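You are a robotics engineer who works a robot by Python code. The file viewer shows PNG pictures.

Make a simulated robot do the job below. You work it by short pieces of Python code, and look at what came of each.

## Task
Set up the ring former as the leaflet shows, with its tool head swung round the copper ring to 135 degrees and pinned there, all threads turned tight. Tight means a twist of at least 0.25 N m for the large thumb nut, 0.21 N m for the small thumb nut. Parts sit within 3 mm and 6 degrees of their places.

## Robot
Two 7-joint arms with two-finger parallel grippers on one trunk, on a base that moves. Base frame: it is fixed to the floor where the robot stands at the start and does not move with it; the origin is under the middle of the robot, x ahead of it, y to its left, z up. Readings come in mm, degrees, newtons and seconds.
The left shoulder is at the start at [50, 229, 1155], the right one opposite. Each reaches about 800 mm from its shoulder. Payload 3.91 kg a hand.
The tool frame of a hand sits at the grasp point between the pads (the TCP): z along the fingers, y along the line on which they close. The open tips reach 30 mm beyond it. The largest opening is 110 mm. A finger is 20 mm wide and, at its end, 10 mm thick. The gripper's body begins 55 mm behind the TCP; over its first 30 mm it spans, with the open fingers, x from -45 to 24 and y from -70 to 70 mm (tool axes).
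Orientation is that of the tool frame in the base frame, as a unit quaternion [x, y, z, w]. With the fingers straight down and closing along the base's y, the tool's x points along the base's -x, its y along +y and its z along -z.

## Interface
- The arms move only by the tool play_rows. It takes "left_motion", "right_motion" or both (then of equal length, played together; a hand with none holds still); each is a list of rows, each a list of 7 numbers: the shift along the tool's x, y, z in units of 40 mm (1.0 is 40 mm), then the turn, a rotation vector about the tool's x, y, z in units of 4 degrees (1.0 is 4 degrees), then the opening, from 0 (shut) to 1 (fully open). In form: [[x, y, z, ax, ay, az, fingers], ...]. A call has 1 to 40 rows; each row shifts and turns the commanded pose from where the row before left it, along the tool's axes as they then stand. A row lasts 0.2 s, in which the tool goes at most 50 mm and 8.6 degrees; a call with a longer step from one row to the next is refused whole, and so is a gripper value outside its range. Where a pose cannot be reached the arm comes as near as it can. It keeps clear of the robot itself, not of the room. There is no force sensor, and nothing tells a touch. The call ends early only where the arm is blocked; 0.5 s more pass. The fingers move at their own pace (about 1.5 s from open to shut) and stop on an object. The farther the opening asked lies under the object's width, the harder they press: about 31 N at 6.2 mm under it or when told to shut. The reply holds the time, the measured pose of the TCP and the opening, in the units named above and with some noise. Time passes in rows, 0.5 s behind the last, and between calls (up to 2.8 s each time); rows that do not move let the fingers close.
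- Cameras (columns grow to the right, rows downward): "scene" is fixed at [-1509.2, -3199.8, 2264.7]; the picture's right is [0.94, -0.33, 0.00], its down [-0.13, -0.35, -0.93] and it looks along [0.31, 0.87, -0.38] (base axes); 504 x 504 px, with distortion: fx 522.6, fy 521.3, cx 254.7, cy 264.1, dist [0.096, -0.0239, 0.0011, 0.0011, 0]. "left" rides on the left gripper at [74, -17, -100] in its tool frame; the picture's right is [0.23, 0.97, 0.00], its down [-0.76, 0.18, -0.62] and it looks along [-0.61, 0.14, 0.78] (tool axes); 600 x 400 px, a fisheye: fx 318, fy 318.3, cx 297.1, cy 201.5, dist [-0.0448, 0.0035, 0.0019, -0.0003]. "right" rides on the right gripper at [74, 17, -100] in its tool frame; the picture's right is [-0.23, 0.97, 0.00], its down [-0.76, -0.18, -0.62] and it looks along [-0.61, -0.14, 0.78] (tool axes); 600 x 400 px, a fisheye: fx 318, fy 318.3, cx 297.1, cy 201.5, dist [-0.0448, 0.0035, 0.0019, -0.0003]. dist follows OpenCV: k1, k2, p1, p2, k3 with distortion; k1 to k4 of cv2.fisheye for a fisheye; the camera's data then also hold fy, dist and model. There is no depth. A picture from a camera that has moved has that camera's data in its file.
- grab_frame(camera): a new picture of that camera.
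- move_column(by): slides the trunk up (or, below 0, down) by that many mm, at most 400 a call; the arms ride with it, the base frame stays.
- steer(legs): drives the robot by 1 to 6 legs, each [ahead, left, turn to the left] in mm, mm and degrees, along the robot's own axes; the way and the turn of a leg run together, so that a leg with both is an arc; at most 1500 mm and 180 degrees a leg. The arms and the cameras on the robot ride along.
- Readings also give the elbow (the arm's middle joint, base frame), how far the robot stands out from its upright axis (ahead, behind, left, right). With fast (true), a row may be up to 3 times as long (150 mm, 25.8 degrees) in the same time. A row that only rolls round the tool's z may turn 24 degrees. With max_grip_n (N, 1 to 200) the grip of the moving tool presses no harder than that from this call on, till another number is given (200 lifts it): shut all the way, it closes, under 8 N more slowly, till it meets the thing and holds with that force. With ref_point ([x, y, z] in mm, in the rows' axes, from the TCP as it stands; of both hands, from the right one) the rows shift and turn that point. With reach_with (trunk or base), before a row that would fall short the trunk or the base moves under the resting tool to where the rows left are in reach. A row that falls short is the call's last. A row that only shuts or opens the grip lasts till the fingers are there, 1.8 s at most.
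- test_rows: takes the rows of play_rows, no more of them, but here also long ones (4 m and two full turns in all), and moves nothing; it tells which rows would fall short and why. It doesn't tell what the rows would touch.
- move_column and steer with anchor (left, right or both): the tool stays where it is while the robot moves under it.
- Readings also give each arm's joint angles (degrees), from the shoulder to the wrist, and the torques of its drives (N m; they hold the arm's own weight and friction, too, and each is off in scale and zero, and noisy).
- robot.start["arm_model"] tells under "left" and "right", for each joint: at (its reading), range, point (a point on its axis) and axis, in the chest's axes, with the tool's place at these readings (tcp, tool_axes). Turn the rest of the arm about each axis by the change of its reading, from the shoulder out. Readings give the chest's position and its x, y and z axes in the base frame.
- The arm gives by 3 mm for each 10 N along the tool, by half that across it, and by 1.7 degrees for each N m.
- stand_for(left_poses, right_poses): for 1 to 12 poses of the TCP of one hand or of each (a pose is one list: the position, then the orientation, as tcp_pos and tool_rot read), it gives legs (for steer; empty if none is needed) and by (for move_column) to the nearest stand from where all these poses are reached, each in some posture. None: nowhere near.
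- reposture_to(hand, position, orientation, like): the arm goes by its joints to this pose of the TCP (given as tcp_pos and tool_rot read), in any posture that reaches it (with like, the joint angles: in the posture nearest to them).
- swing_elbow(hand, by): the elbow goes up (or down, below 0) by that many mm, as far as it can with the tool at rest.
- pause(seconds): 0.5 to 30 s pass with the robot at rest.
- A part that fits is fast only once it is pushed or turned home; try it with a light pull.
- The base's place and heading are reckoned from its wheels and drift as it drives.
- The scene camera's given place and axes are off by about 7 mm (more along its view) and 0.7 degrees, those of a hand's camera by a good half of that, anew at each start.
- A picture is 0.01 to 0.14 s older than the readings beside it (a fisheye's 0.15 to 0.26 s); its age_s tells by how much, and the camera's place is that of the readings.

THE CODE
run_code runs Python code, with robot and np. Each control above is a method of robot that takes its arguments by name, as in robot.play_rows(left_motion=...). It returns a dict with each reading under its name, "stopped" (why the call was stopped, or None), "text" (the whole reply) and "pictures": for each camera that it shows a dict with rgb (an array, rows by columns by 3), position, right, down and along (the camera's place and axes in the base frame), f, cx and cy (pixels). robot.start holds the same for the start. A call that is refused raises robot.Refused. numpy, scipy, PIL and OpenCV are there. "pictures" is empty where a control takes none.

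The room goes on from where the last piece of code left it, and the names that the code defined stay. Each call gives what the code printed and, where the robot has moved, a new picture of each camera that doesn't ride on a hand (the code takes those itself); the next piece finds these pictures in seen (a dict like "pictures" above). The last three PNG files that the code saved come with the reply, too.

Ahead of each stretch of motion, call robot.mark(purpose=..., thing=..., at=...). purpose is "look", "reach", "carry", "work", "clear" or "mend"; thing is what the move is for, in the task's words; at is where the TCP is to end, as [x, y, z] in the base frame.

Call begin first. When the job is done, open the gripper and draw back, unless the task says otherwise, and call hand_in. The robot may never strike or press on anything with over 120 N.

Request:
begin()

```text
The code runs in /workdir/runs/start0.
clock: 0.0
left_tcp_pos: [513.9, 228.0, 1169.1]
left_tool_rot: [0.0, 1.0, 0.0, 0.001]
left_opening: 110.0
left_joint angles: [112.0, 36.9, -87.1, 75.6, -76.4, 109.7, -138.5]
left_joint torques: [16.7, -3.0, 4.0, -2.43, -0.1, 0.0, -0.06]
left_elbow: [291.5, 399.2, 1252.8]
right_tcp_pos: [330.5, -121.3, 1174.4]
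right_tool_rot: [0.0, 1.0, 0.001, 0.0]
right_opening: 109.9
right_joint angles: [104.0, 34.3, -63.4, 113.9, -63.2, 115.2, -91.4]
right_joint torques: [11.42, -0.55, 5.08, -1.36, 0.03, -0.04, -0.07]
right_elbow: [306.2, -387.4, 1228.0]
trunk travel left (down, up): [-375.0, 128.0]
robot x, y, heading: [-0.1, 0.0, -0.1]
stands out: [562.0, 295.0, 463.0, 457.0]
chest position: [0.3, 0.6, 1154.6]
chest axes: [[1.0, 0.0, 0.0], [0.0, 1.0, 0.0], [0.0, 0.0, 1.0]]
at 0 s; pictures: scene
```

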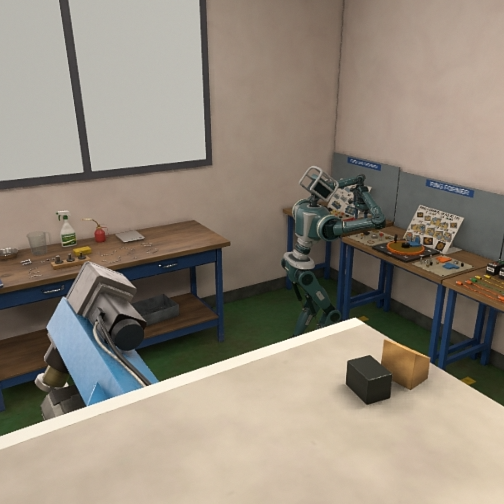

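```python
from PIL import Image
import cv2, json
print(robot.start.keys())
for k,v in robot.start.items():
    if k not in('pictures','text'): print(k, v)
def grab(cam, name=None, scale=1):
    r = robot.grab_frame(camera=cam)
    p = r['pictures'][cam]
    im = Image.fromarray(p['rgb'])
    if scale!=1: im = im.resize((int(im.width*scale), int(im.height*scale)), Image.LANCZOS)
    im.save(name or f'{cam}.png')
    return p
pl=grab('left',scale=2); pr=grab('right',scale=2)
ps=robot.grab_frame(camera='scene')['pictures']['scene']
Image.fromarray(ps['rgb']).crop((270,140,504,340)).resize((1170,1000),Image.LANCZOS).save('scene_c.png')
print({k:v for k,v in pl.items() if k!='rgb'})
print({k:v for k,v in pr.items() if k!='rgb'})
```

```text
dict_keys(['stopped', 'text', 'clock', 'left_tcp_pos', 'left_tool_rot', 'left_opening', 'left_joint angles', 'left_joint torques', 'left_elbow', 'right_tcp_pos', 'right_tool_rot', 'right_opening', 'right_joint angles', 'right_joint torques', 'right_elbow', 'trunk travel left (down, up)', 'robot x, y, heading', 'stands out', 'chest position', 'chest axes', 'pictures', 'arm_model'])
stopped None
clock 0.0
left_tcp_pos [513.9, 228.0, 1169.1]
left_tool_rot [0.0, 1.0, 0.0, 0.001]
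left_opening 110.0
left_joint angles [112.0, 36.9, -87.1, 75.6, -76.4, 109.7, -138.5]
left_joint torques [16.7, -3.0, 4.0, -2.43, -0.1, 0.0, -0.06]
left_elbow [291.5, 399.2, 1252.8]
right_tcp_pos [330.5, -121.3, 1174.4]
right_tool_rot [0.0, 1.0, 0.001, 0.0]
right_opening 109.9
right_joint angles [104.0, 34.3, -63.4, 113.9, -63.2, 115.2, -91.4]
right_joint torques [11.42, -0.55, 5.08, -1.36, 0.03, -0.04, -0.07]
right_elbow [306.2, -387.4, 1228.0]
trunk travel left (down, up) [-375.0, 128.0]
robot x, y, heading [-0.1, 0.0, -0.1]
stands out [562.0, 295.0, 463.0, 457.0]
chest position [0.3, 0.6, 1154.6]
chest axes [[1.0, 0.0, 0.0], [0.0, 1.0, 0.0], [0.0, 0.0, 1.0]]
arm_model {'left': {'at': [112.01, 36.87, -87.11, 75.56, -76.39, 109.69, -138.46], 'range': [[-66.0, 170.0], [-23.0, 147.0], [-147.0, 147.0], [2.0, 144.0], [-164.0, 164.0], [-115.0, 115.0], [-172.0, 172.0]], 'point': [[50.0, 164.6, 0.0], [50.0, 229.0, 0.0], [119.0, 284.8, 27.9], [290.7, 399.0, 98.4], [370.0, 354.7, 135.2], [513.7, 227.4, 204.1], [513.8, 227.4, 149.1]], 'axis': [[0.0, -1.0, 0.0], [-0.3748, 0.0, 0.9271], [-0.7417, -0.6, -0.2999], [0.4024, -0.0403, -0.9146], [-0.7047, 0.6241, -0.3375], [0.6627, 0.7489, 0.0012], [-0.0012, -0.0005, 1.0]], 'slides': [False, False, False, False, False, False, False], 'tcp': [514.0, 227.5, 14.1], 'tool_axes': [[-1.0, -0.0006, -0.0012], [-0.0006, 1.0, 0.0005], [0.0012, 0.0005, -1.0]]}, 'right': {'at': [104.02, 34.29, -63.44, 113.93, -63.17, 115.16, -91.41], 'range': [[-66.0, 170.0], [-23.0, 147.0], [-147.0, 147.0], [2.0, 144.0], [-164.0, 164.0], [-115.0, 115.0], [-172.0, 172.0]], 'point': [[50.0, -164.6, 0.0], [50.0, -229.0, 0.0], [124.5, -281.4, 18.6], [306.1, -388.9, 73.2], [326.0, -306.4, 122.3], [330.7, -122.0, 209.4], [330.7, -121.9, 154.4]], 'axis': [[0.0, -1.0, 0.0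], [0.2423, 0.0, -0.9702], [0.8016, -0.5634, 0.2002], [-0.4611, -0.3694, 0.8068], [0.0227, 0.904, 0.4269], [-0.9997, 0.0252, -0.0003], [0.0003, 0.0019, -1.0]], 'slides': [False, False, False, False, False, False, False], 'tcp': [330.7, -121.6, 19.4], 'tool_axes': [[-1.0, 0.0007, -0.0003], [0.0007, 1.0, 0.0019], [0.0003, 0.0019, -1.0]]}}
{'position': array([ 439.8,  210.2, 1269.4]), 'right': array([-2.259e-01,  9.741e-01,  1.000e-04]), 'down': array([0.7608, 0.1763, 0.6246]), 'along': array([ 0.6084,  0.1412, -0.7809]), 'f': 318.0, 'cx': 297.1, 'cy': 201.5, 'fy': 318.3, 'dist': array([-0.0448,  0.0035,  0.0019, -0.0003]), 'model': 'fisheye', 'age_s': 0.204}
{'position': array([ 257.1, -103.9, 1274.8]), 'right': array([0.2282, 0.9736, 0.0011]), 'down': array([ 0.7611, -0.1791,  0.6234]), 'along': array([ 0.6072, -0.1414, -0.7819]), 'f': 318.0, 'cx': 297.1, 'cy': 201.5, 'fy': 318.3, 'dist': array([-0.0448,  0.0035,  0.0019, -0.0003]), 'model': 'fisheye', 'age_s': 0.192}
at 0 s; pictures: left.png, right.png, scene_c.png
```

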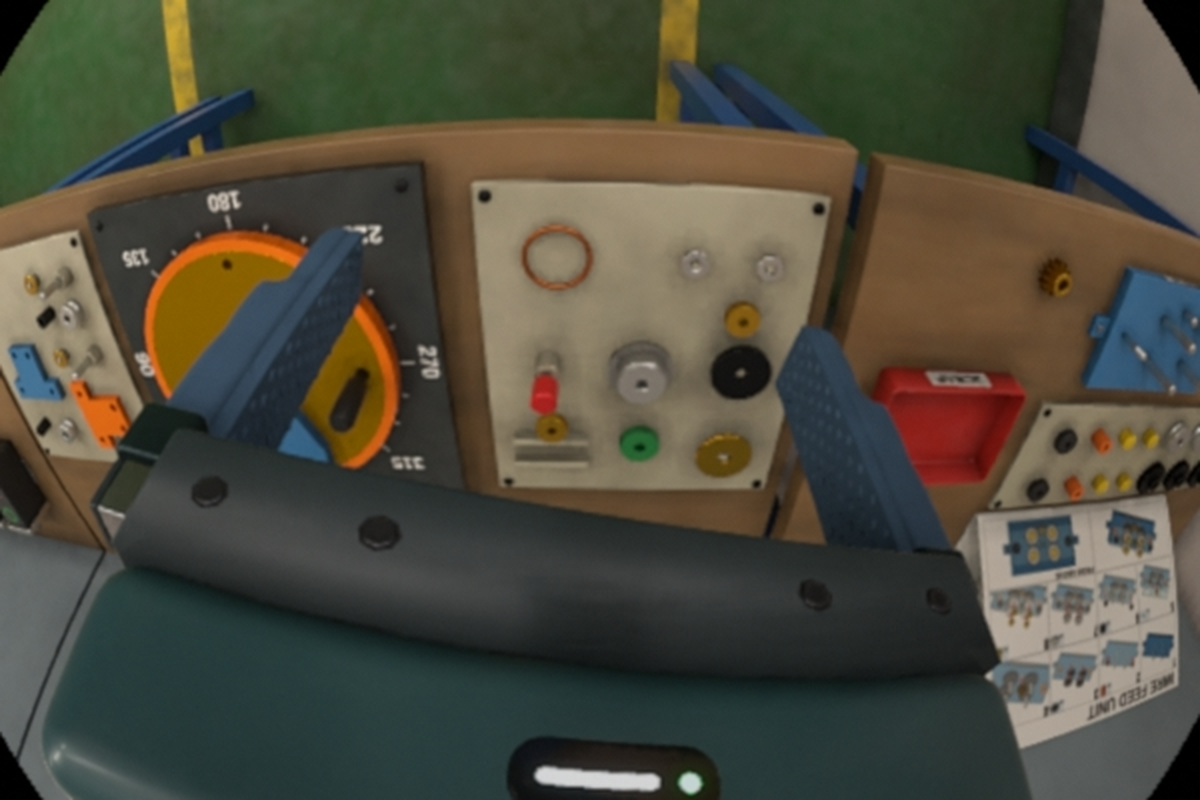

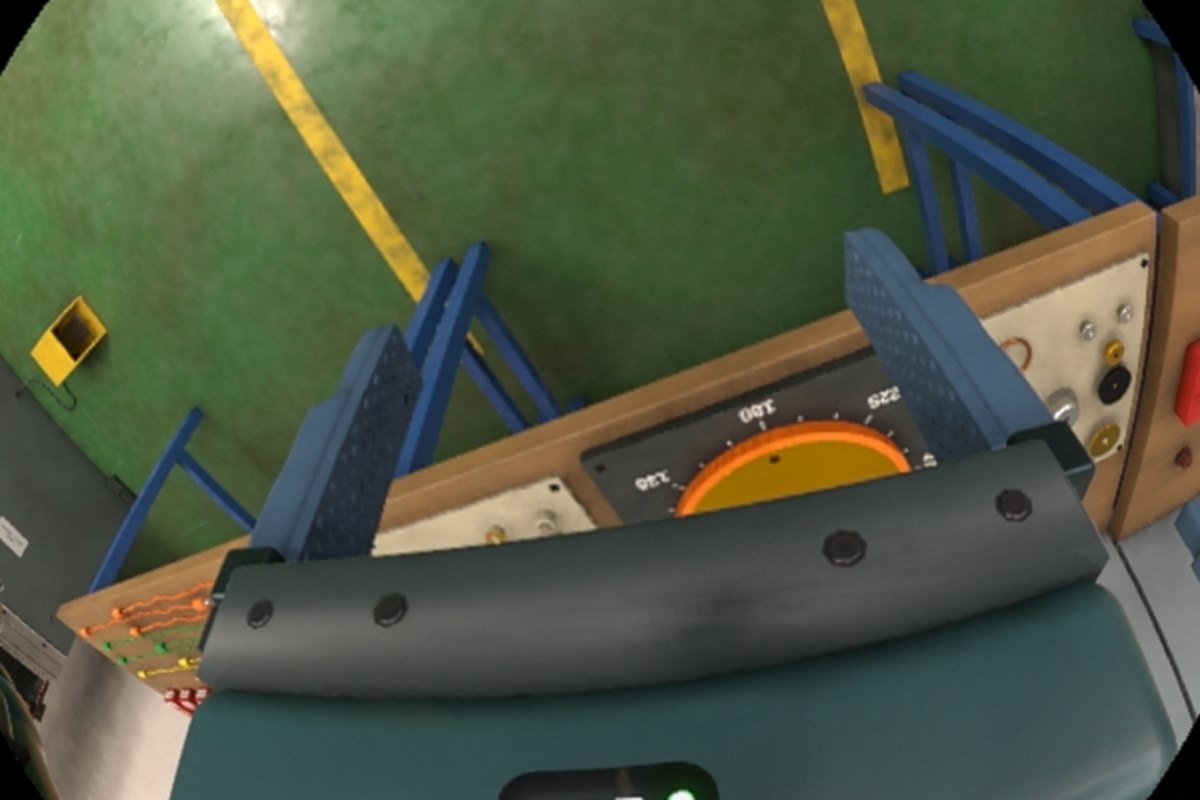

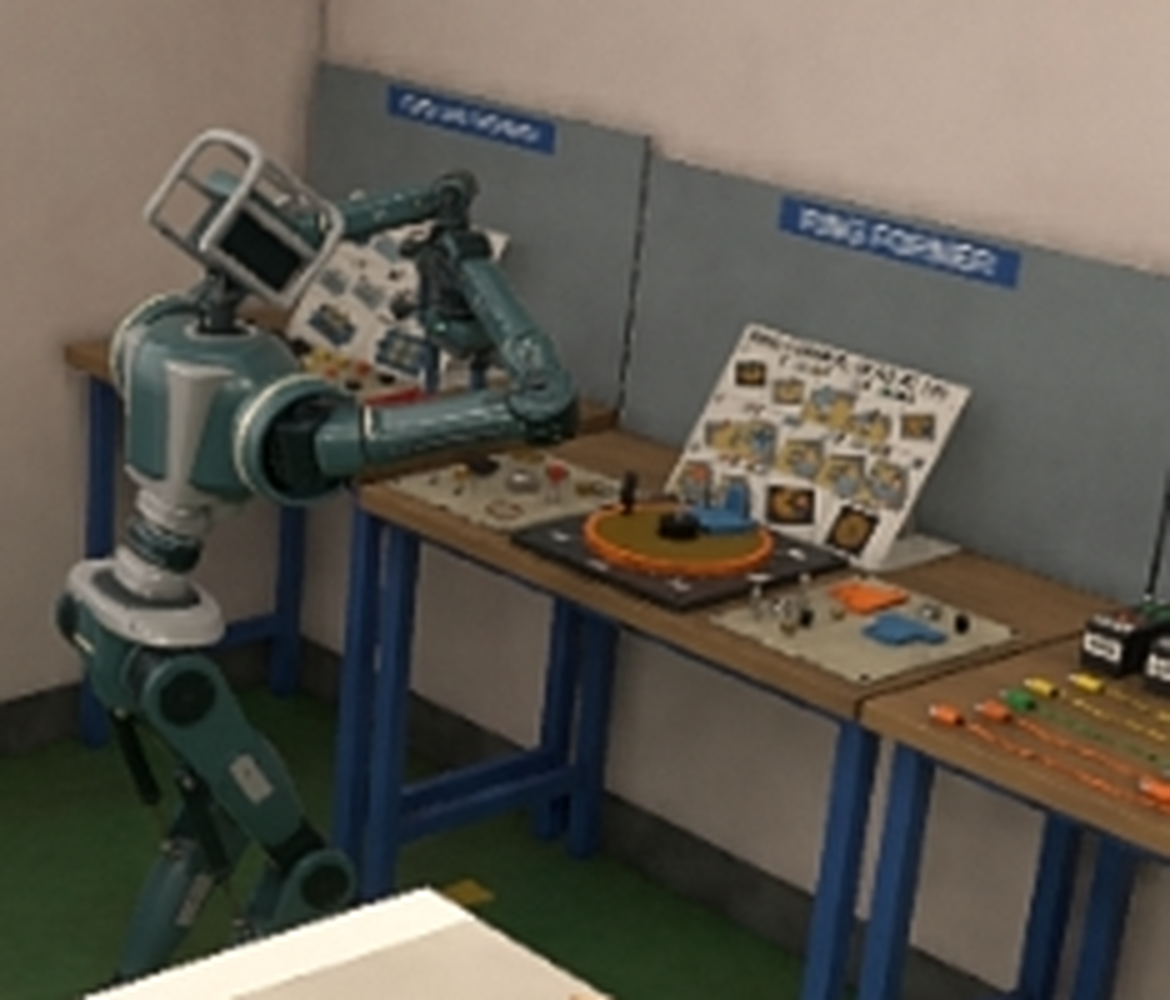

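```python
from scipy.spatial.transform import Rotation as Rot
from scipy.optimize import least_squares
np.set_printoptions(precision=2, suppress=True, linewidth=150)
def camR(p): return np.array([p['right'],p['down'],p['along']],float)
def proj(p, X):
    X=np.asarray(X,float); sh=X.shape[:-1]
    c=(X.reshape(-1,3)-np.asarray(p['position']))@camR(p).T
    d=np.asarray(p['dist'])
    if p.get('model')=='fisheye':
        r=np.hypot(c[:,0],c[:,1]); th=np.arctan2(r,c[:,2])
        td=th*(1+d[0]*th**2+d[1]*th**4+d[2]*th**6+d[3]*th**8)
        s=td/np.maximum(r,1e-9)
        u=p['f']*c[:,0]*s+p['cx']; v=p['fy']*c[:,1]*s+p['cy']
    else:
        x=c[:,0]/c[:,2]; y=c[:,1]/c[:,2]; r2=x*x+y*y
        k=1+d[0]*r2+d[1]*r2**2+d[4]*r2**3
        u=p['f']*(x*k+2*d[2]*x*y+d[3]*(r2+2*x*x))+p['cx']; v=p['fy']*(y*k+d[2]*(r2+2*y*y)+2*d[3]*x*y)+p['cy']
    return np.stack([u,v],-1).reshape(sh+(2,))
def ray(p,u,v):
    d=np.asarray(p['dist'])
    x=(u-p['cx'])/p['f']; y=(v-p['cy'])/p['fy']
    if p.get('model')=='fisheye':
        td=np.hypot(x,y); th=td
        for i in range(20):
            th=td/(1+d[0]*th**2+d[1]*th**4+d[2]*th**6+d[3]*th**8)
        c=np.array([np.sin(th)*x/max(td,1e-9),np.sin(th)*y/max(td,1e-9),np.cos(th)])
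    else:
        K=np.array([[p['f'],0,p['cx']],[0,p['fy'],p['cy']],[0,0,1]])
        q=cv2.undistortPoints(np.array([[[u,v]]],float),K,d)[0,0]
        c=np.array([q[0],q[1],1.]); c/=np.linalg.norm(c)
    w=c@camR(p); return w/np.linalg.norm(w)
def onz(p,u,v,z):
    d=ray(p,u,v); o=np.asarray(p['position'],float)
    return o+d*(z-o[2])/d[2]
def tri(obs):
    A=np.zeros((3,3)); b=np.zeros(3)
    for p,u,v in obs:
        d=ray(p,u,v); M=np.eye(3)-np.outer(d,d); A+=M; b+=M@np.asarray(p['position'])
    X=np.linalg.solve(A,b)
    return X,[np.round(proj(p,X)-[u,v],1) for p,u,v in obs]
print(tri([(pl,227/2,264/2),(pr,774/2,459/2)]))
print(tri([(pl,99/2,227/2),(pr,601/2,468/2)]))
print(tri([(pl,819/2,208/2),(pr,1144/2,263/2)]))
print(tri([(pl,74/2,242/2),(pr,555/2,488/2)]))
print(tri([(pl,741/2,372/2),(pr,1114/2,384/2)]))
print(tri([(pl,855/2,150/2),(pr,1155/2,212/2)]))
```

```text
(array([682.02, -32.28, 863.12]), [array([ 0.7, -1.1]), array([-0.2,  1.1])])
(array([ 671.65, -194.29,  844.42]), [array([ 0.5, -0.8]), array([-0.2,  0.9])])
(array([551.7 , 412.92, 836.87]), [array([ 2.5, -2.2]), array([-1.,  2.])])
(array([ 697.61, -247.17,  833.77]), [array([ 0.2, -0.3]), array([-0.1,  0.4])])
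(array([700.08, 398.09, 851.78]), [array([ 2.1, -2.6]), array([-0.8,  2.3])])
(array([499.34, 429.88, 824.94]), [array([ 3. , -2.4]), array([-1.4,  2.3])])
at 0 s; pictures: none, as the robot has not moved
```

```python
from PIL import ImageDraw
def ortho(p,z,x0,x1,y0,y1,res=0.5,grid=50,name=None):
    # image: up = +x, left=+y
    xs=np.arange(x1,x0,-res); ys=np.arange(y1,y0,-res)
    Xg,Yg=np.meshgrid(xs,ys,indexing='ij')
    uv=proj(p,np.stack([Xg,Yg,np.full_like(Xg,z)],-1)).astype(np.float32)
    im=cv2.remap(p['rgb'],uv[...,0],uv[...,1],cv2.INTER_CUBIC)
    I=Image.fromarray(im); D=ImageDraw.Draw(I)
    if grid:
        for x in np.arange(np.ceil(x0/grid)*grid,x1,grid):
            r=(x1-x)/res; D.line([(0,r),(12,r)],fill=(255,255,0)); D.text((14,r-5),str(int(x)),fill=(255,255,0))
            for y in np.arange(np.ceil(y0/grid)*grid,y1,grid):
                c=(y1-y)/res; D.line([(c-3,r),(c+3,r)],fill=(0,255,255)); D.line([(c,r-3),(c,r+3)],fill=(0,255,255))
        for y in np.arange(np.ceil(y0/grid)*grid,y1,grid):
            c=(y1-y)/res; D.line([(c,0),(c,12)],fill=(255,255,0)); D.text((c-8,14),str(int(y)),fill=(255,255,0))
    if name: I.save(name)
    return I
ortho(pl,834,480,1000,-500,480,0.7,name='a.png')
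def scn(u,v): return (ps,270+u/5,140+v/5)
for u,v in [(750,325),(968,388),(870,570),(665,490),(860,700),(365,490),(680,600),(515,540),(850,565)]:
    print(u,v,onz(*scn(u,v),830), ray(*scn(u,v)))
```

```text
750 325 [1745.92 1064.26  830.  ] [ 0.59  0.77 -0.26]
968 388 [1852.48  566.2   830.  ] [ 0.64  0.72 -0.27]
870 570 [1085.5  -152.65  830.  ] [ 0.61  0.72 -0.34]
665 490 [1011.91  265.2   830.  ] [ 0.56  0.77 -0.32]
860 700 [ 757.99 -554.41  830.  ] [ 0.6   0.7  -0.38]
365 490 [550.23 431.02 830.  ] [ 0.47  0.82 -0.33]
680 600 [ 747.2  -164.05  830.  ] [ 0.56  0.75 -0.35]
515 540 [655.81 139.64 830.  ] [ 0.51  0.79 -0.34]
850 565 [1071.25 -125.01  830.  ] [ 0.61  0.72 -0.34]
at 0 s; pictures: a.png
```

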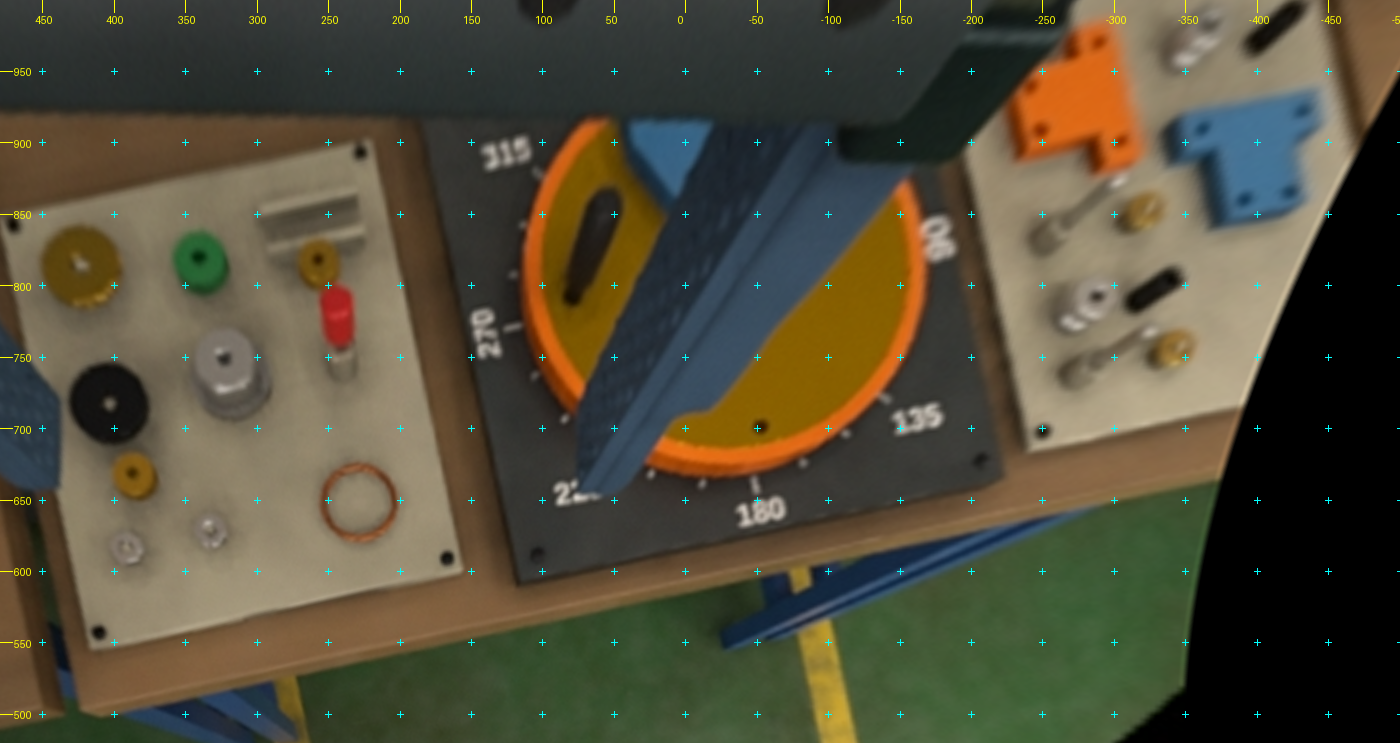

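```python
def ony(p,u,v,y):
    d=ray(p,u,v); o=np.asarray(p['position'],float)
    return o+d*(y-o[1])/d[1]
for u,v in [(320,890),(358,890),(190,700),(220,620),(290,420),(130,960)]:
    print(u,v,ony(*scn(u,v),-90))
# bench edge from left picture
for u,v in [(850,146),(600,124),(400,130),(200,155),(20,205)]:
    print(onz(pl,u/2,v/2,828))
for u,v in [(485,196),(819,208),(509,482),(757,484)]:
    print('tray',onz(pl,u/2,v/2,834))
for u,v in [(402,186),(99,227)]:
    print('base',onz(pl,u/2,v/2,842))
def qdown(yaw):  # fingers down, closing along base y rotated by yaw
    return (Rot.from_euler('z',yaw,degrees=True)*Rot.from_quat([0,1,0,0])).as_quat()
q=list(qdown(12))
L=[[620,390,850]+q,[830,420,850]+q,[790,-25,900]+q,[850,260,850]+q,[790,-25,1000]+q]
R=[[740,-280,850]+q,[970,-380,850]+q,[790,-25,900]+q,[890,-390,850]+q,[790,-25,1000]+q]
r=robot.stand_for(left_poses=L,right_poses=R); print(r)
```

```text
320 890 [223.36 -90.   400.08]
358 890 [288.01 -90.   388.87]
190 700 [ -5.05 -90.   747.03]
220 620 [ 36.71 -90.   865.5 ]
290 420 [ 129.79  -90.   1153.67]
130 960 [-85.97 -90.   337.21]
[502.75 420.   828.  ]
[540.69 237.81 828.  ]
[570.46  97.15 828.  ]
[605.52 -78.93 828.  ]
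[ 664.11 -339.69  828.  ]
tray [609.74 168.35 834.  ]
tray [557.07 411.8  834.  ]
tray [895.2  229.54 834.  ]
tray [843.92 472.94 834.  ]
base [608.96 107.13 842.  ]
base [ 674.82 -198.41  842.  ]
{'stopped': None, 'text': 'legs: [[450.0, -75.0, 0.0]]\nby: 0.0', 'legs': [[450.0, -75.0, 0.0]], 'by': 0.0, 'pictures': {}}
at 0 s; pictures: scene
```

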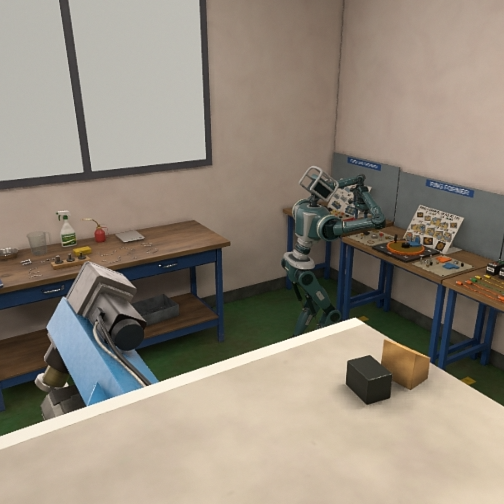

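```python
robot.mark(purpose="reach", thing="ring former", at=[720,-163,1174])
r=robot.steer(legs=[[358,-152,12.1]])
print(r['text'])
def grab(cam,name=None,scale=2,flip=True):
    r = robot.grab_frame(camera=cam)
    p = r['pictures'][cam]
    if name:
        im = Image.fromarray(p['rgb'])
        if scale!=1: im = im.resize((int(im.width*scale), int(im.height*scale)), Image.LANCZOS)
        im.save(name)
    return p
pl1=grab('left','left.png'); pr1=grab('right','right.png')
print({k:v for k,v in pr1.items() if k!='rgb'})
```

```text
clock: 2.8
left_tcp_pos: [831.0, 217.4, 1168.9]
left_tool_rot: [-0.105, 0.995, -0.001, 0.001]
left_opening: 110.0
left_joint angles: [112.0, 36.9, -87.1, 75.6, -76.4, 109.7, -138.5]
left_joint torques: [16.57, -2.38, 4.19, -2.06, -0.06, 0.09, -0.14]
left_elbow: [575.8, 339.0, 1253.3]
right_tcp_pos: [723.8, -161.2, 1174.2]
right_tool_rot: [-0.103, 0.995, 0.001, 0.0]
right_opening: 109.9
right_joint angles: [104.0, 34.3, -63.4, 113.9, -63.2, 115.2, -91.4]
right_joint torques: [11.46, -0.64, 4.94, -1.42, 0.04, -0.06, -0.1]
right_elbow: [752.2, -429.1, 1228.2]
trunk travel left (down, up): [-375.0, 128.0]
robot x, y, heading: [374.2, -108.1, 12.0]
stands out: [562.0, 295.0, 463.0, 457.0]
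chest position: [376.1, -110.8, 1155.5]
chest axes: [[0.9783, 0.207, -0.0002], [-0.207, 0.9783, 0.0001], [0.0002, 0.0, 1.0]]
{'position': array([ 647.4, -159.4, 1274.4]), 'right': array([0.02, 1.  , 0.  ]), 'down': array([ 0.78, -0.02,  0.62]), 'along': array([ 0.62, -0.01, -0.78]), 'f': 318.0, 'cx': 297.1, 'cy': 201.5, 'fy': 318.3, 'dist': array([-0.04,  0.  ,  0.  , -0.  ]), 'model': 'fisheye', 'age_s': 0.194}
at 3 s; pictures: scene, left.png, right.png
```

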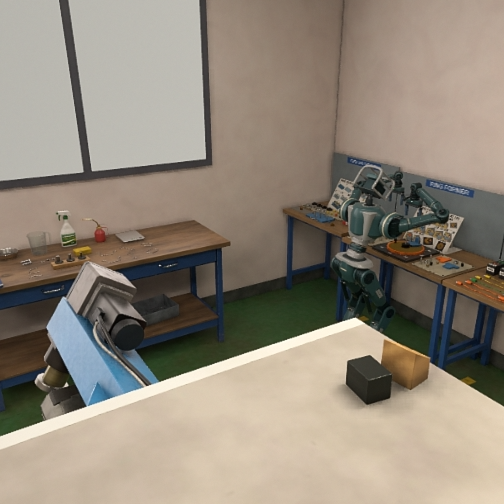

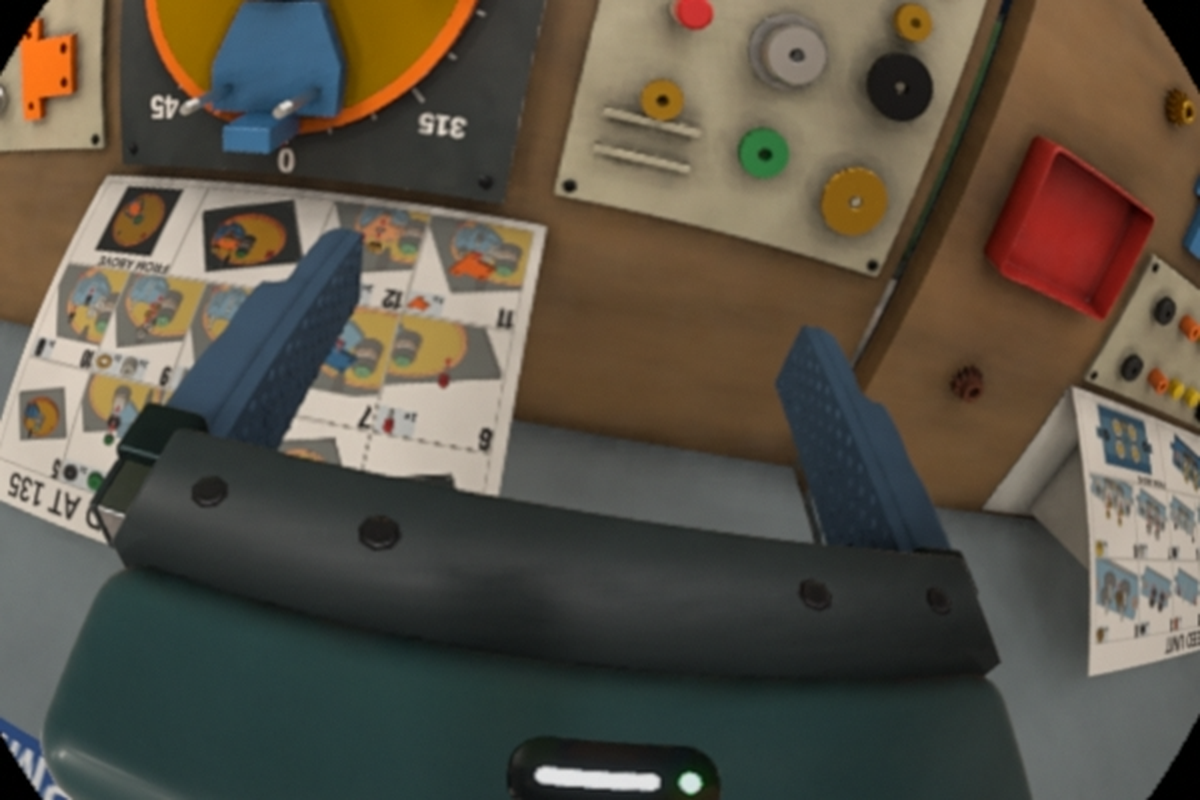

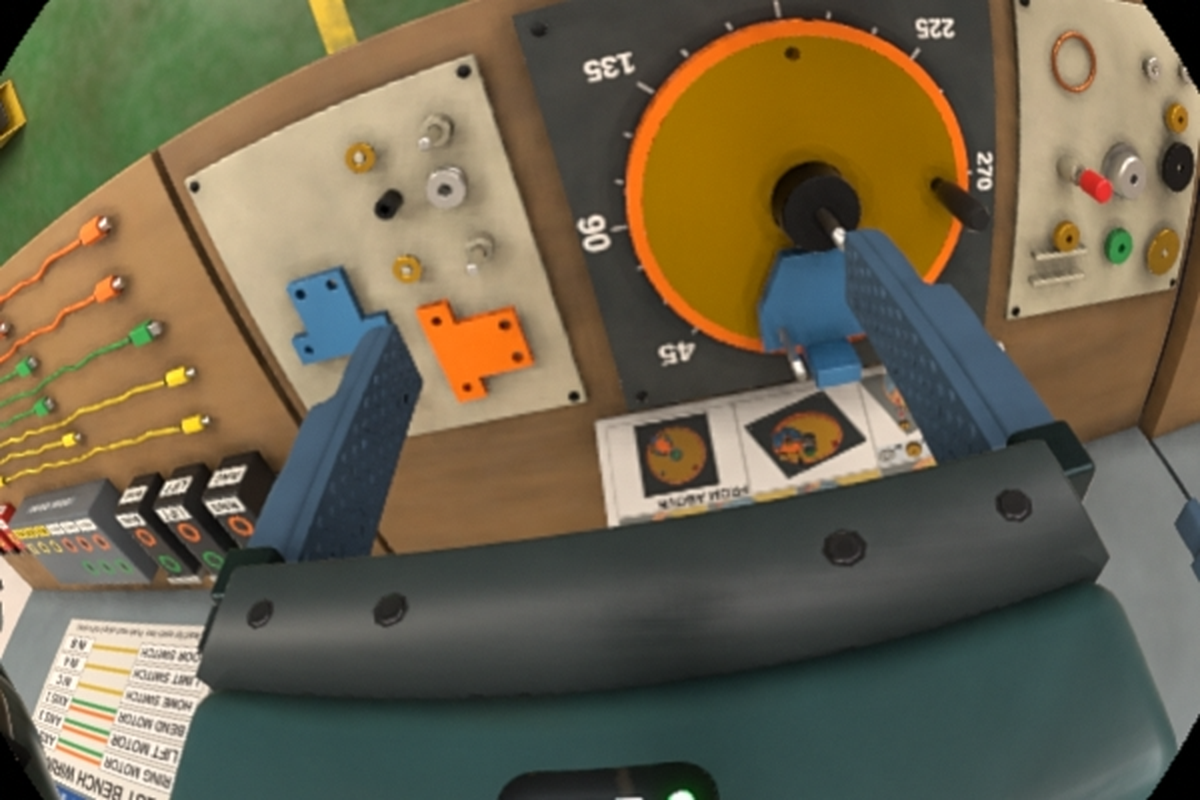

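```python
HB=np.radians(12.0); OB=np.array([374.2,-108.1,0.])
RB=Rot.from_euler('z',HB).as_matrix()
def toB(X): return (np.asarray(X,float)-OB)@RB
def toW(X): return np.asarray(X,float)@RB.T+OB
def camB(p):
    q=dict(p); q['position']=toB(p['position'])
    for k in('right','down','along'): q[k]=np.asarray(p[k])@RB
    return q
def grab(cam,name=None,scale=2):
    r = robot.grab_frame(camera=cam)
    p = camB(r['pictures'][cam]); p['cam']=cam
    if name:
        im = Image.fromarray(p['rgb'])
        if scale!=1: im = im.resize((int(im.width*scale), int(im.height*scale)), Image.LANCZOS)
        im.save(name)
    return p
L0,R0,L1,R1,S0=map(camB,(pl,pr,pl1,pr1,ps))
print(tri([(L1,108/2,177/2),(R1,596/2,421/2)]))
print(onz(L1,546/2,226/2,830), onz(L1,108/2,177/2,830))
# left edge: v const
A=onz(L1,546/2,226/2,832)
for u,v in [(546,226),(520,380),(500,490)]: print(ony(L1,u/2,v/2,A[1]))
B=onz(L1,108/2,177/2,832)
for u,v in [(108,177),(50,285),(2,410)]: print(ony(L1,u/2,v/2,B[1]))
print(ony(S0,270+968/5,140+388/5,B[1]),ony(S0,270+870/5,140+570/5,B[1]),ony(S0,270+750/5,140+325/5,A[1]))
ortho(R1,834,220,750,-520,520,0.75,name='a.png');
```

```text
(array([ 627.63, -191.92,  827.68]), [array([ 0.9, -1.4]), array([-0.3,  1.5])])
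[625.95 213.5  830.  ] [ 629.41 -192.55  830.  ]
[625.1  213.48 832.  ]
[ 625.54  213.48 1023.02]
[ 682.54  213.48 1043.45]
[ 628.54 -190.73  832.  ]
[ 683.06 -190.73  931.99]
[ 737.72 -190.73 1027.59]
[ 845.6  -190.73 1090.98] [ 687.45 -190.73  829.57] [ 830.5   213.48 1096.1 ]
at 3 s; pictures: a.png
```

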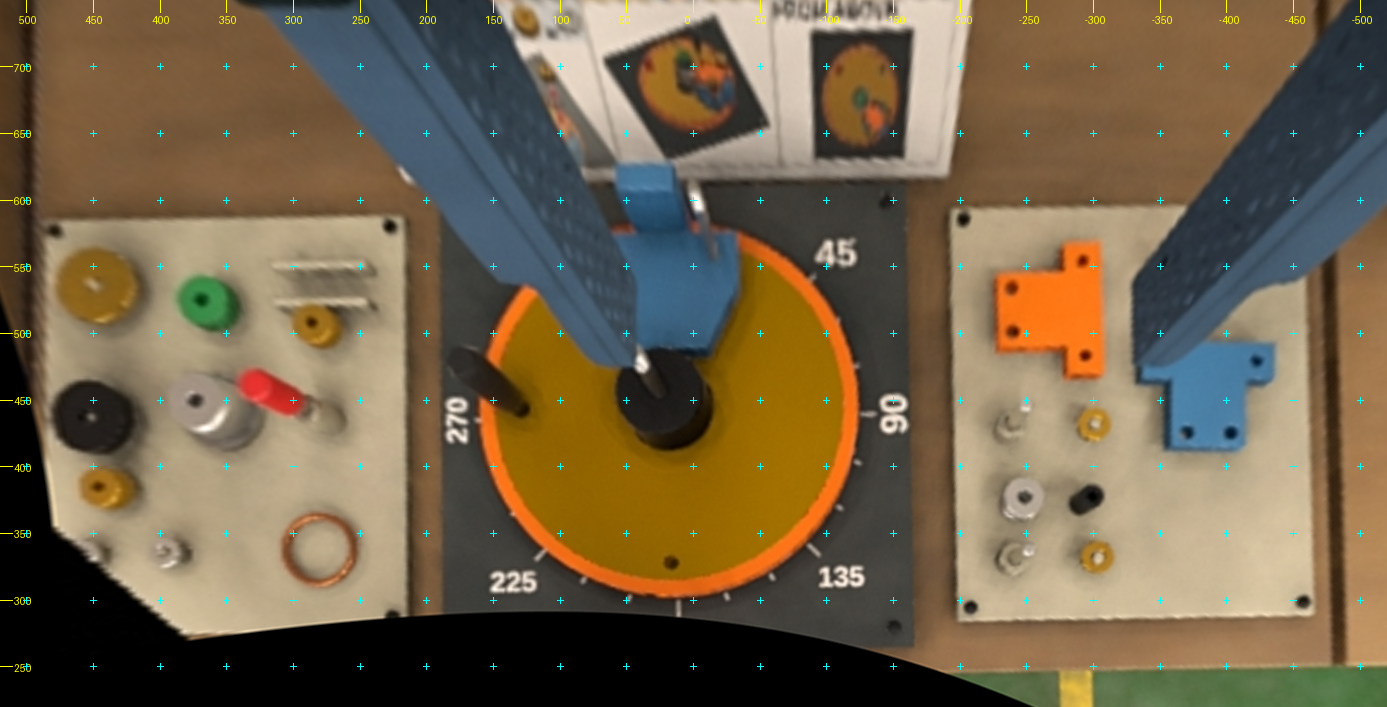

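```python
def T(*o):
    X,e=tri([(p,u/2,v/2) for p,u,v in o]); return X,e
print('handle top',T((L0,343,420),(R1,976,214)))
print('handle base',T((L0,362,373),(R1,937,185)))
print('stud top',T((L1,190,107),(R1,800,372)))
print('stud base',T((L1,222,92),(R1,785,335)))
print('red pin',T((L0,544,398),(R1,1101,190),(L1,693,13)))
print('steel',T((L0,642,384),(R1,1133,177),(L1,796,55)))
print('green',T((L0,639,446),(R1,1120,246),(L1,765,154)))
print('brass1',T((L0,552,429),(R1,1069,237),(L1,662,100)))
print('tray screw',T((L0,509,482),(R1,1016,311),(L1,570,186)))
print('tray screw',T((L0,757,484),(R1,1173,283),(L1,873,265)))
print('tray screw r',T((R1,574,396),(L1,95,139)))
print('base screw r',T((R1,642,396),(L1,134,149)))
print('hole',T((R1,792,53),(L0,227,264),(R0,774,459)))
print('blk', T((L1,279,0),(R1,850,250)))
```

```text
handle top (array([428.3 , 113.  , 924.16]), [array([0.2, 1. ]), array([-0.5, -1. ])])
handle base (array([428.34, 111.74, 865.6 ]), [array([0.4, 1.6]), array([-0.8, -1.6])])
stud top (array([534.15, -23.54, 927.3 ]), [array([ 1. , -1.4]), array([-0.3,  1.4])])
stud base (array([533.35, -24.11, 883.41]), [array([ 1.7, -2.3]), array([-0.6,  2.4])])
red pin (array([437.81, 267.51, 886.61]), [array([1.9, 2.9]), array([-2.6,  0.9]), array([ 2.2, -4.4])])
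steel (array([443.52, 345.14, 855.29]), [array([1.5, 1.3]), array([-1.9,  2.2]), array([ 2.1, -4. ])])
green (array([519.55, 348.32, 847.99]), [array([1.6, 1.4]), array([-1.6,  2.2]), array([ 1.6, -4.3])])
brass1 (array([502.53, 269.96, 847.57]), [array([1.5, 2.1]), array([-2.1,  1.6]), array([ 2.1, -4.3])])
tray screw (array([582.57, 224.54, 835.94]), [array([1.3, 1.7]), array([-1.6,  1.5]), array([ 1.3, -3.9])])
tray screw (array([579.71, 471.56, 838.44]), [array([0.9, 1.4]), array([-1.6,  1.7]), array([ 2.2, -3.3])])
tray screw r (array([ 590.07, -203.  ,  832.24]), [array([-0.2,  1. ]), array([ 0.6, -0.9])])
base screw r (array([ 595.06, -143.5 ,  843.4 ]), [array([-0.2,  1.1]), array([ 0.6, -0.9])])
hole (array([321.1 ,   9.16, 859.9 ]), [array([-0.9, -2.2]), array([1.7, 0.3]), array([-0.5,  1.6])])
blk (array([464.78,  23.85, 898.15]), [array([ 3.2, -4.2]), array([-1.3,  4.4])])
at 3 s; pictures: none, as the robot has not moved
```

```python
from scipy.spatial.transform import Slerp
RD=np.diag([-1.,1,-1])
def ori(yaw=0,pitch=0,roll=0):
    # yaw about bench z, pitch: fingers forward, roll about tool x-ish
    return Rot.from_euler('z',yaw,degrees=True).as_matrix()@Rot.from_euler('y',-pitch,degrees=True).as_matrix()@Rot.from_euler('x',roll,degrees=True).as_matrix()@RD
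last=r
def meas(h,rr=None):
    rr=rr or last
    return toB(rr[h+'_tcp_pos']), RB.T@Rot.from_quat(rr[h+'_tool_rot']).as_matrix()
CMD={h:list(meas(h))+[1.0] for h in('left','right')}
def rows_from(P,R,poses):
    rows=[]
    for p,Rn,g in poses:
        d=R.T@(np.asarray(p)-P); w=Rot.from_matrix(R.T@Rn).as_rotvec(degrees=True)
        rows.append([float(x) for x in list(d/40)+list(w/4)+[min(1,max(0,g))]]); P=np.asarray(p,float); R=Rn
    return rows
def plan(h,wps,v=42,w=7.5,blend=25,n=None,acc=2.0,start=None):
    """wps: list of (pos,R or None,opening mm or None). smooth path with rounded corners"""
    P,R,g=start or CMD[h]
    Ps=[np.asarray(P,float)];Rs=[R];Gs=[g]
    for wp in wps:
        wp=list(wp)+[None]*(3-len(wp))
        Ps.append(np.asarray(wp[0],float) if wp[0] is not None else Ps[-1]); Rs.append(wp[1] if wp[1] is not None else Rs[-1]); Gs.append(wp[2]/110 if wp[2] is not None else Gs[-1])
    s=[0]
    for i in range(1,len(Ps)):
        a=Rot.from_matrix(Rs[i-1].T@Rs[i]).magnitude()*57.3
        s.append(s[-1]+max(np.linalg.norm(Ps[i]-Ps[i-1])/v,a/w,1e-3))
    s=np.array(s); S=s[-1]; Ps=np.array(Ps); sl=Slerp(s,Rot.from_matrix(Rs))
    N=n or max(1,int(np.ceil(S+min(acc,S*0.999))))
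    ta=min(acc,N/2); vm=S/(N-ta)
    out=[]
    for k in range(1,N+1):
        t=k
        x= 0.5*vm/ta*t*t if t<ta else (S-0.5*vm/ta*(N-t)**2 if t>N-ta else vm*(t-ta/2))
        x=min(max(x,0),S); b=min(blend/v,x,S-x)
        xs=np.clip(np.linspace(x-b,x+b,9),0,S)
        p=np.array([np.interp(xs,s,Ps[:,j]).mean() for j in range(3)])
        out.append((p,sl(xs).mean().as_matrix(),float(np.interp(x,s,Gs))))
    return out
def show(rr=None):
    rr=rr or last
    for h in('left','right'):
        P,R=meas(h,rr); e=Rot.from_matrix(R@CMD[h][1].T).as_rotvec(degrees=True)
        print(h,'P',P.round(1),'err',(P-CMD[h][0]).round(1),'roterr',e.round(1),'open',rr[h+'_opening'],'q',rr[h+'_joint angles'],'tq',rr[h+'_joint torques'])
    print('clock',rr['clock'],'stopped',rr['stopped'],'chest',toB(rr['chest position']).round(1))
def play(left=None,right=None,test=False,quiet=False,**kw):
    global last
    pp={h:x for h,x in(('left',left),('right',right)) if x is not None}
    N=max(len(x) for x in pp.values())
    for h in pp: pp[h]=list(pp[h])+[pp[h][-1]]*(N-len(pp[h]))
    if test:
        t=robot.test_rows(**{h+'_motion':rows_from(CMD[h][0],CMD[h][1],pp[h][:40]) for h in pp}); print(N,'rows;',t['text']); return t
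    for i in range(0,N,40):
        last=robot.play_rows(**{h+'_motion':rows_from(CMD[h][0],CMD[h][1],pp[h][i:i+40]) for h in pp},**kw)
        for h in pp: CMD[h]=list(pp[h][i:i+40][-1])
        if last['stopped']:
            print('STOPPED',last['text']); break
    if not quiet: show()
    return last
def mark(purpose,thing,at): robot.mark(purpose=purpose,thing=thing,at=[float(x) for x in toW(at).round(1)])
a=plan('left',[([680,115,1076],ori(0,35))]); b=plan('right',[([680,-95,1076],ori(0,35))])
a=plan('left',[([680,115,1076],ori(0,35))],n=len(b))
t=play(a,b,test=True)
```

```text
11 rows; every row is in reach
at 3 s; pictures: scene
```

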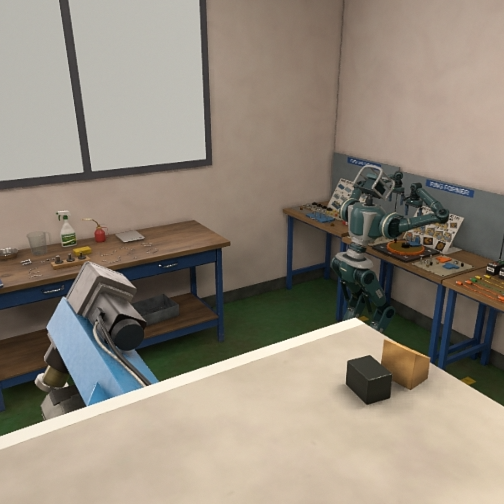

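```python
mark('look','leaflet',[680,-95,1076])
play(a,b)
def grabavg(cam,n=6):
    ps_=[grab(cam) for i in range(n)]
    p=dict(ps_[-1]); p['rgb']=np.mean([q['rgb'].astype(np.float32) for q in ps_],0).round().astype(np.uint8)
    p['position']=np.mean([q['position'] for q in ps_],0)
    Rm=Rot.from_matrix([camR(q) for q in ps_]).mean().as_matrix()
    p['right'],p['down'],p['along']=Rm
    return p
def plane(p,O,ex,ey,W,H,res):
    a_,b_=np.meshgrid(np.arange(0,W,res),np.arange(0,H,res))
    X=np.asarray(O,float)+a_[...,None]*np.asarray(ex,float)+b_[...,None]*np.asarray(ey,float)
    uv=proj(p,X).astype(np.float32)
    return cv2.remap(p['rgb'],uv[...,0],uv[...,1],cv2.INTER_LANCZOS4)
LS=np.array([np.cos(np.radians(60)),0,np.sin(np.radians(60))])
def leaf(p,v0,v1,s0,s1,res=0.2,name=None):
    im=plane(p,np.array([628,v0,830])+LS*s1,[0,-1,0],-LS,v0-v1,s1-s0,res)
    if name: Image.fromarray(im).save(name)
    return im
L2=grabavg('left'); R2=grabavg('right')
leaf(L2,240,-40,100,320,name='a.png'); leaf(R2,60,-220,100,320,name='b.png');
```

```text
left P [ 679.8  115.7 1074.8] err [-0.2  0.7 -1.2] roterr [ 0.3  0.1 -0.2] open 110.0 q [101.9, 19.6, -96.5, 64.2, -104.2, 68.3, -131.7] tq [19.54, 0.06, 4.12, -2.0, -0.42, -0.23, -0.06]
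right P [ 679.5  -95.9 1078. ] err [-0.5 -0.9  2. ] roterr [-0.1  0.1  0.2] open 109.9 q [99.6, 15.7, -91.7, 61.6, -107.9, 71.2, -131.1] tq [17.4, -0.21, 5.87, 0.4, -0.4, -0.51, 0.01]
clock 5.6 stopped None chest [   0.2   -2.5 1154.3]
at 6 s; pictures: scene, a.png, b.png
```

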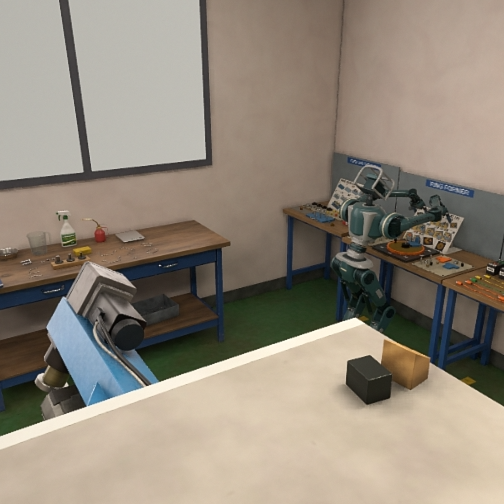

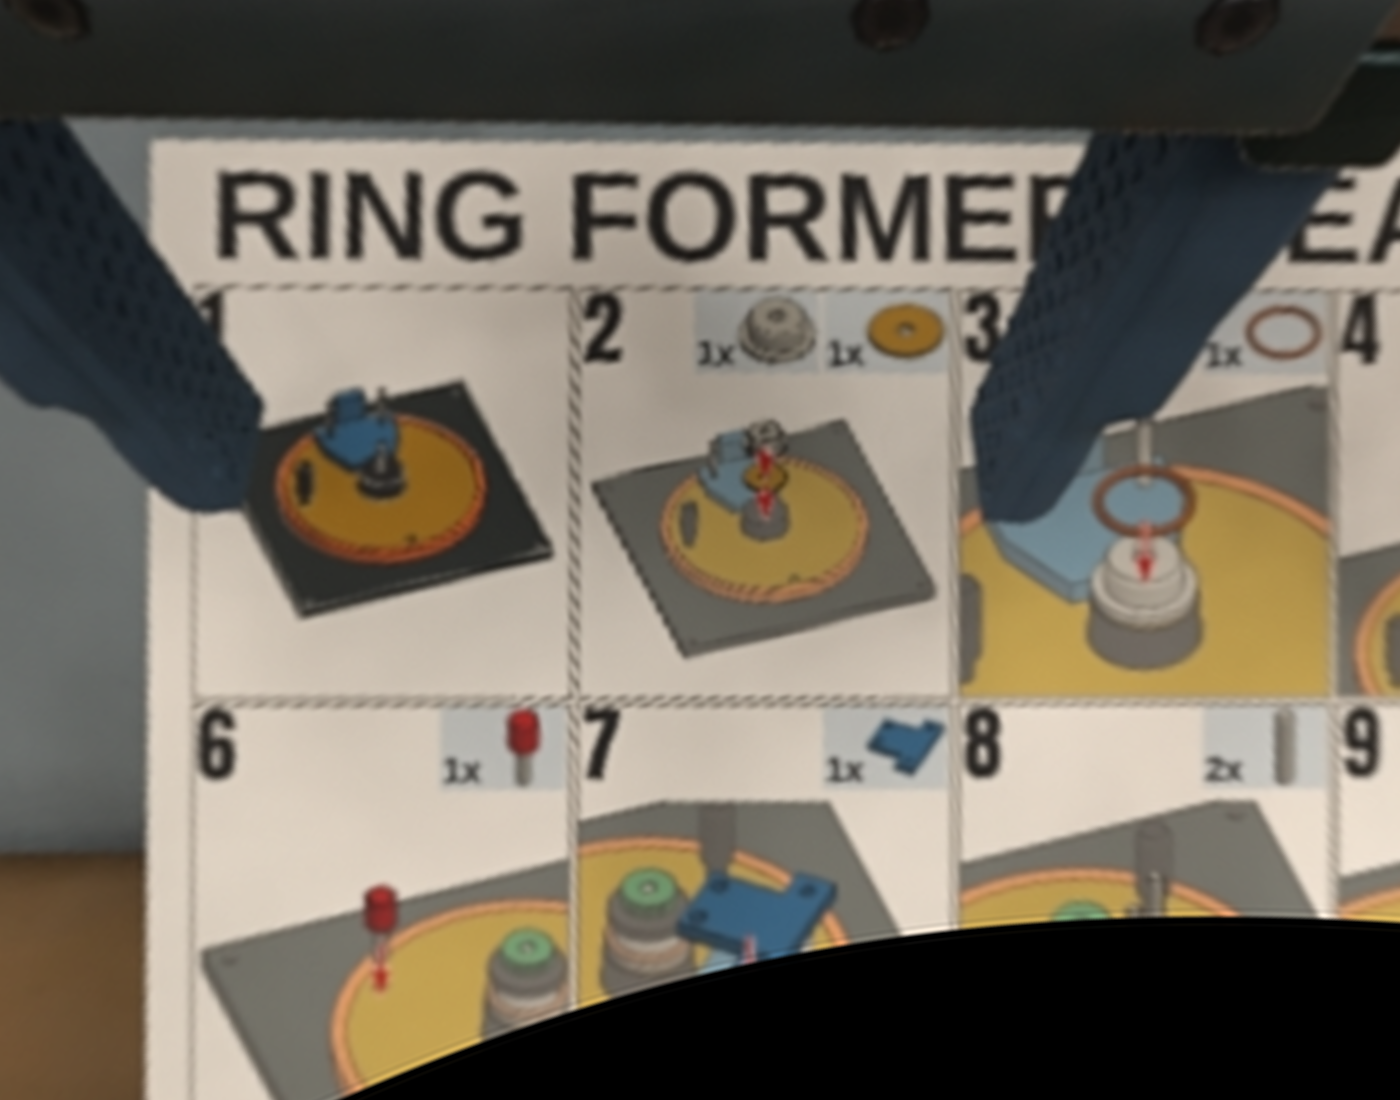

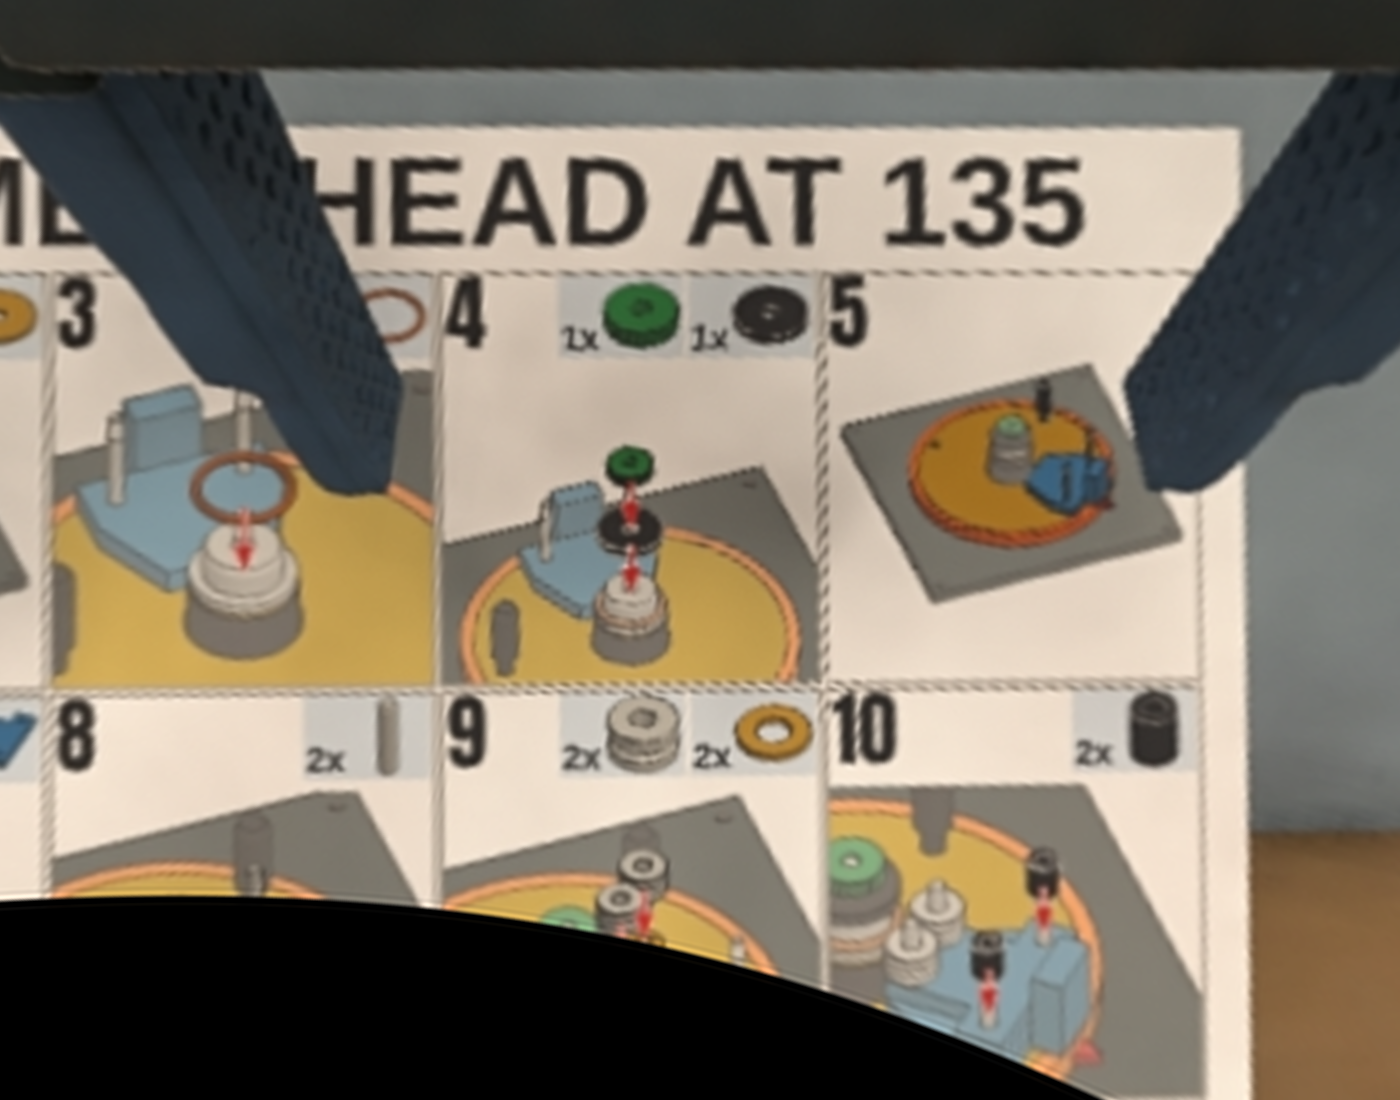

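```python
mark('look','leaflet',[634,-95,978])
play(plan('left',[([650,115,1020],ori(0,30))],n=4),plan('right',[([650,-95,1020],ori(0,30))],n=4))
L3=grabavg('left'); R3=grabavg('right')
play(plan('left',[([630,115,975],ori(0,18))],n=4),plan('right',[([630,-95,975],ori(0,18))],n=4))
L4=grabavg('left'); R4=grabavg('right')
a_=leaf(L3,215,-20,85,190,res=0.17); b_=leaf(R3,40,-195,85,190,res=0.17)
Image.fromarray(np.vstack([a_,b_])).save('a.png')
a_=leaf(L4,215,-20,0,105,res=0.17); b_=leaf(R4,40,-195,0,105,res=0.17)
Image.fromarray(np.vstack([a_,b_])).save('b.png')
```

```text
left P [ 649.7  115.8 1018.8] err [-0.3  0.8 -1.2] roterr [ 0.1 -0.2 -0.3] open 110.0 q [98.2, 22.9, -98.4, 72.4, -105.3, 68.2, -126.2] tq [19.02, -0.97, 4.66, -2.29, -0.37, -0.27, -0.14]
right P [ 649.4  -94.3 1019.9] err [-0.6  0.7 -0.1] roterr [-0.1 -0.4  0.1] open 109.9 q [95.6, 18.9, -93.7, 69.8, -108.6, 71.4, -125.6] tq [16.87, -0.2, 5.9, -0.14, -0.3, -0.35, -0.11]
clock 6.8 stopped None chest [   0.2   -2.6 1154.3]
left P [629.6 116.3 975.2] err [-0.4  1.3  0.2] roterr [ 0.1 -0.1 -0.2] open 110.0 q [94.4, 20.7, -97.8, 66.8, -97.1, 73.5, -132.2] tq [19.2, -1.38, 4.43, -2.16, -0.27, -0.06, -0.1]
right P [629.7 -94.4 976.7] err [-0.3  0.6  1.7] roterr [ 0.  -0.3  0.2] open 109.9 q [92.0, 16.5, -93.1, 64.0, -100.8, 76.3, -131.1] tq [17.27, -0.24, 5.75, -0.08, -0.16, -0.31, -0.08]
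clock 8.1 stopped None chest [   0.1   -2.4 1154.3]
at 8 s; pictures: scene, a.png, b.png
```

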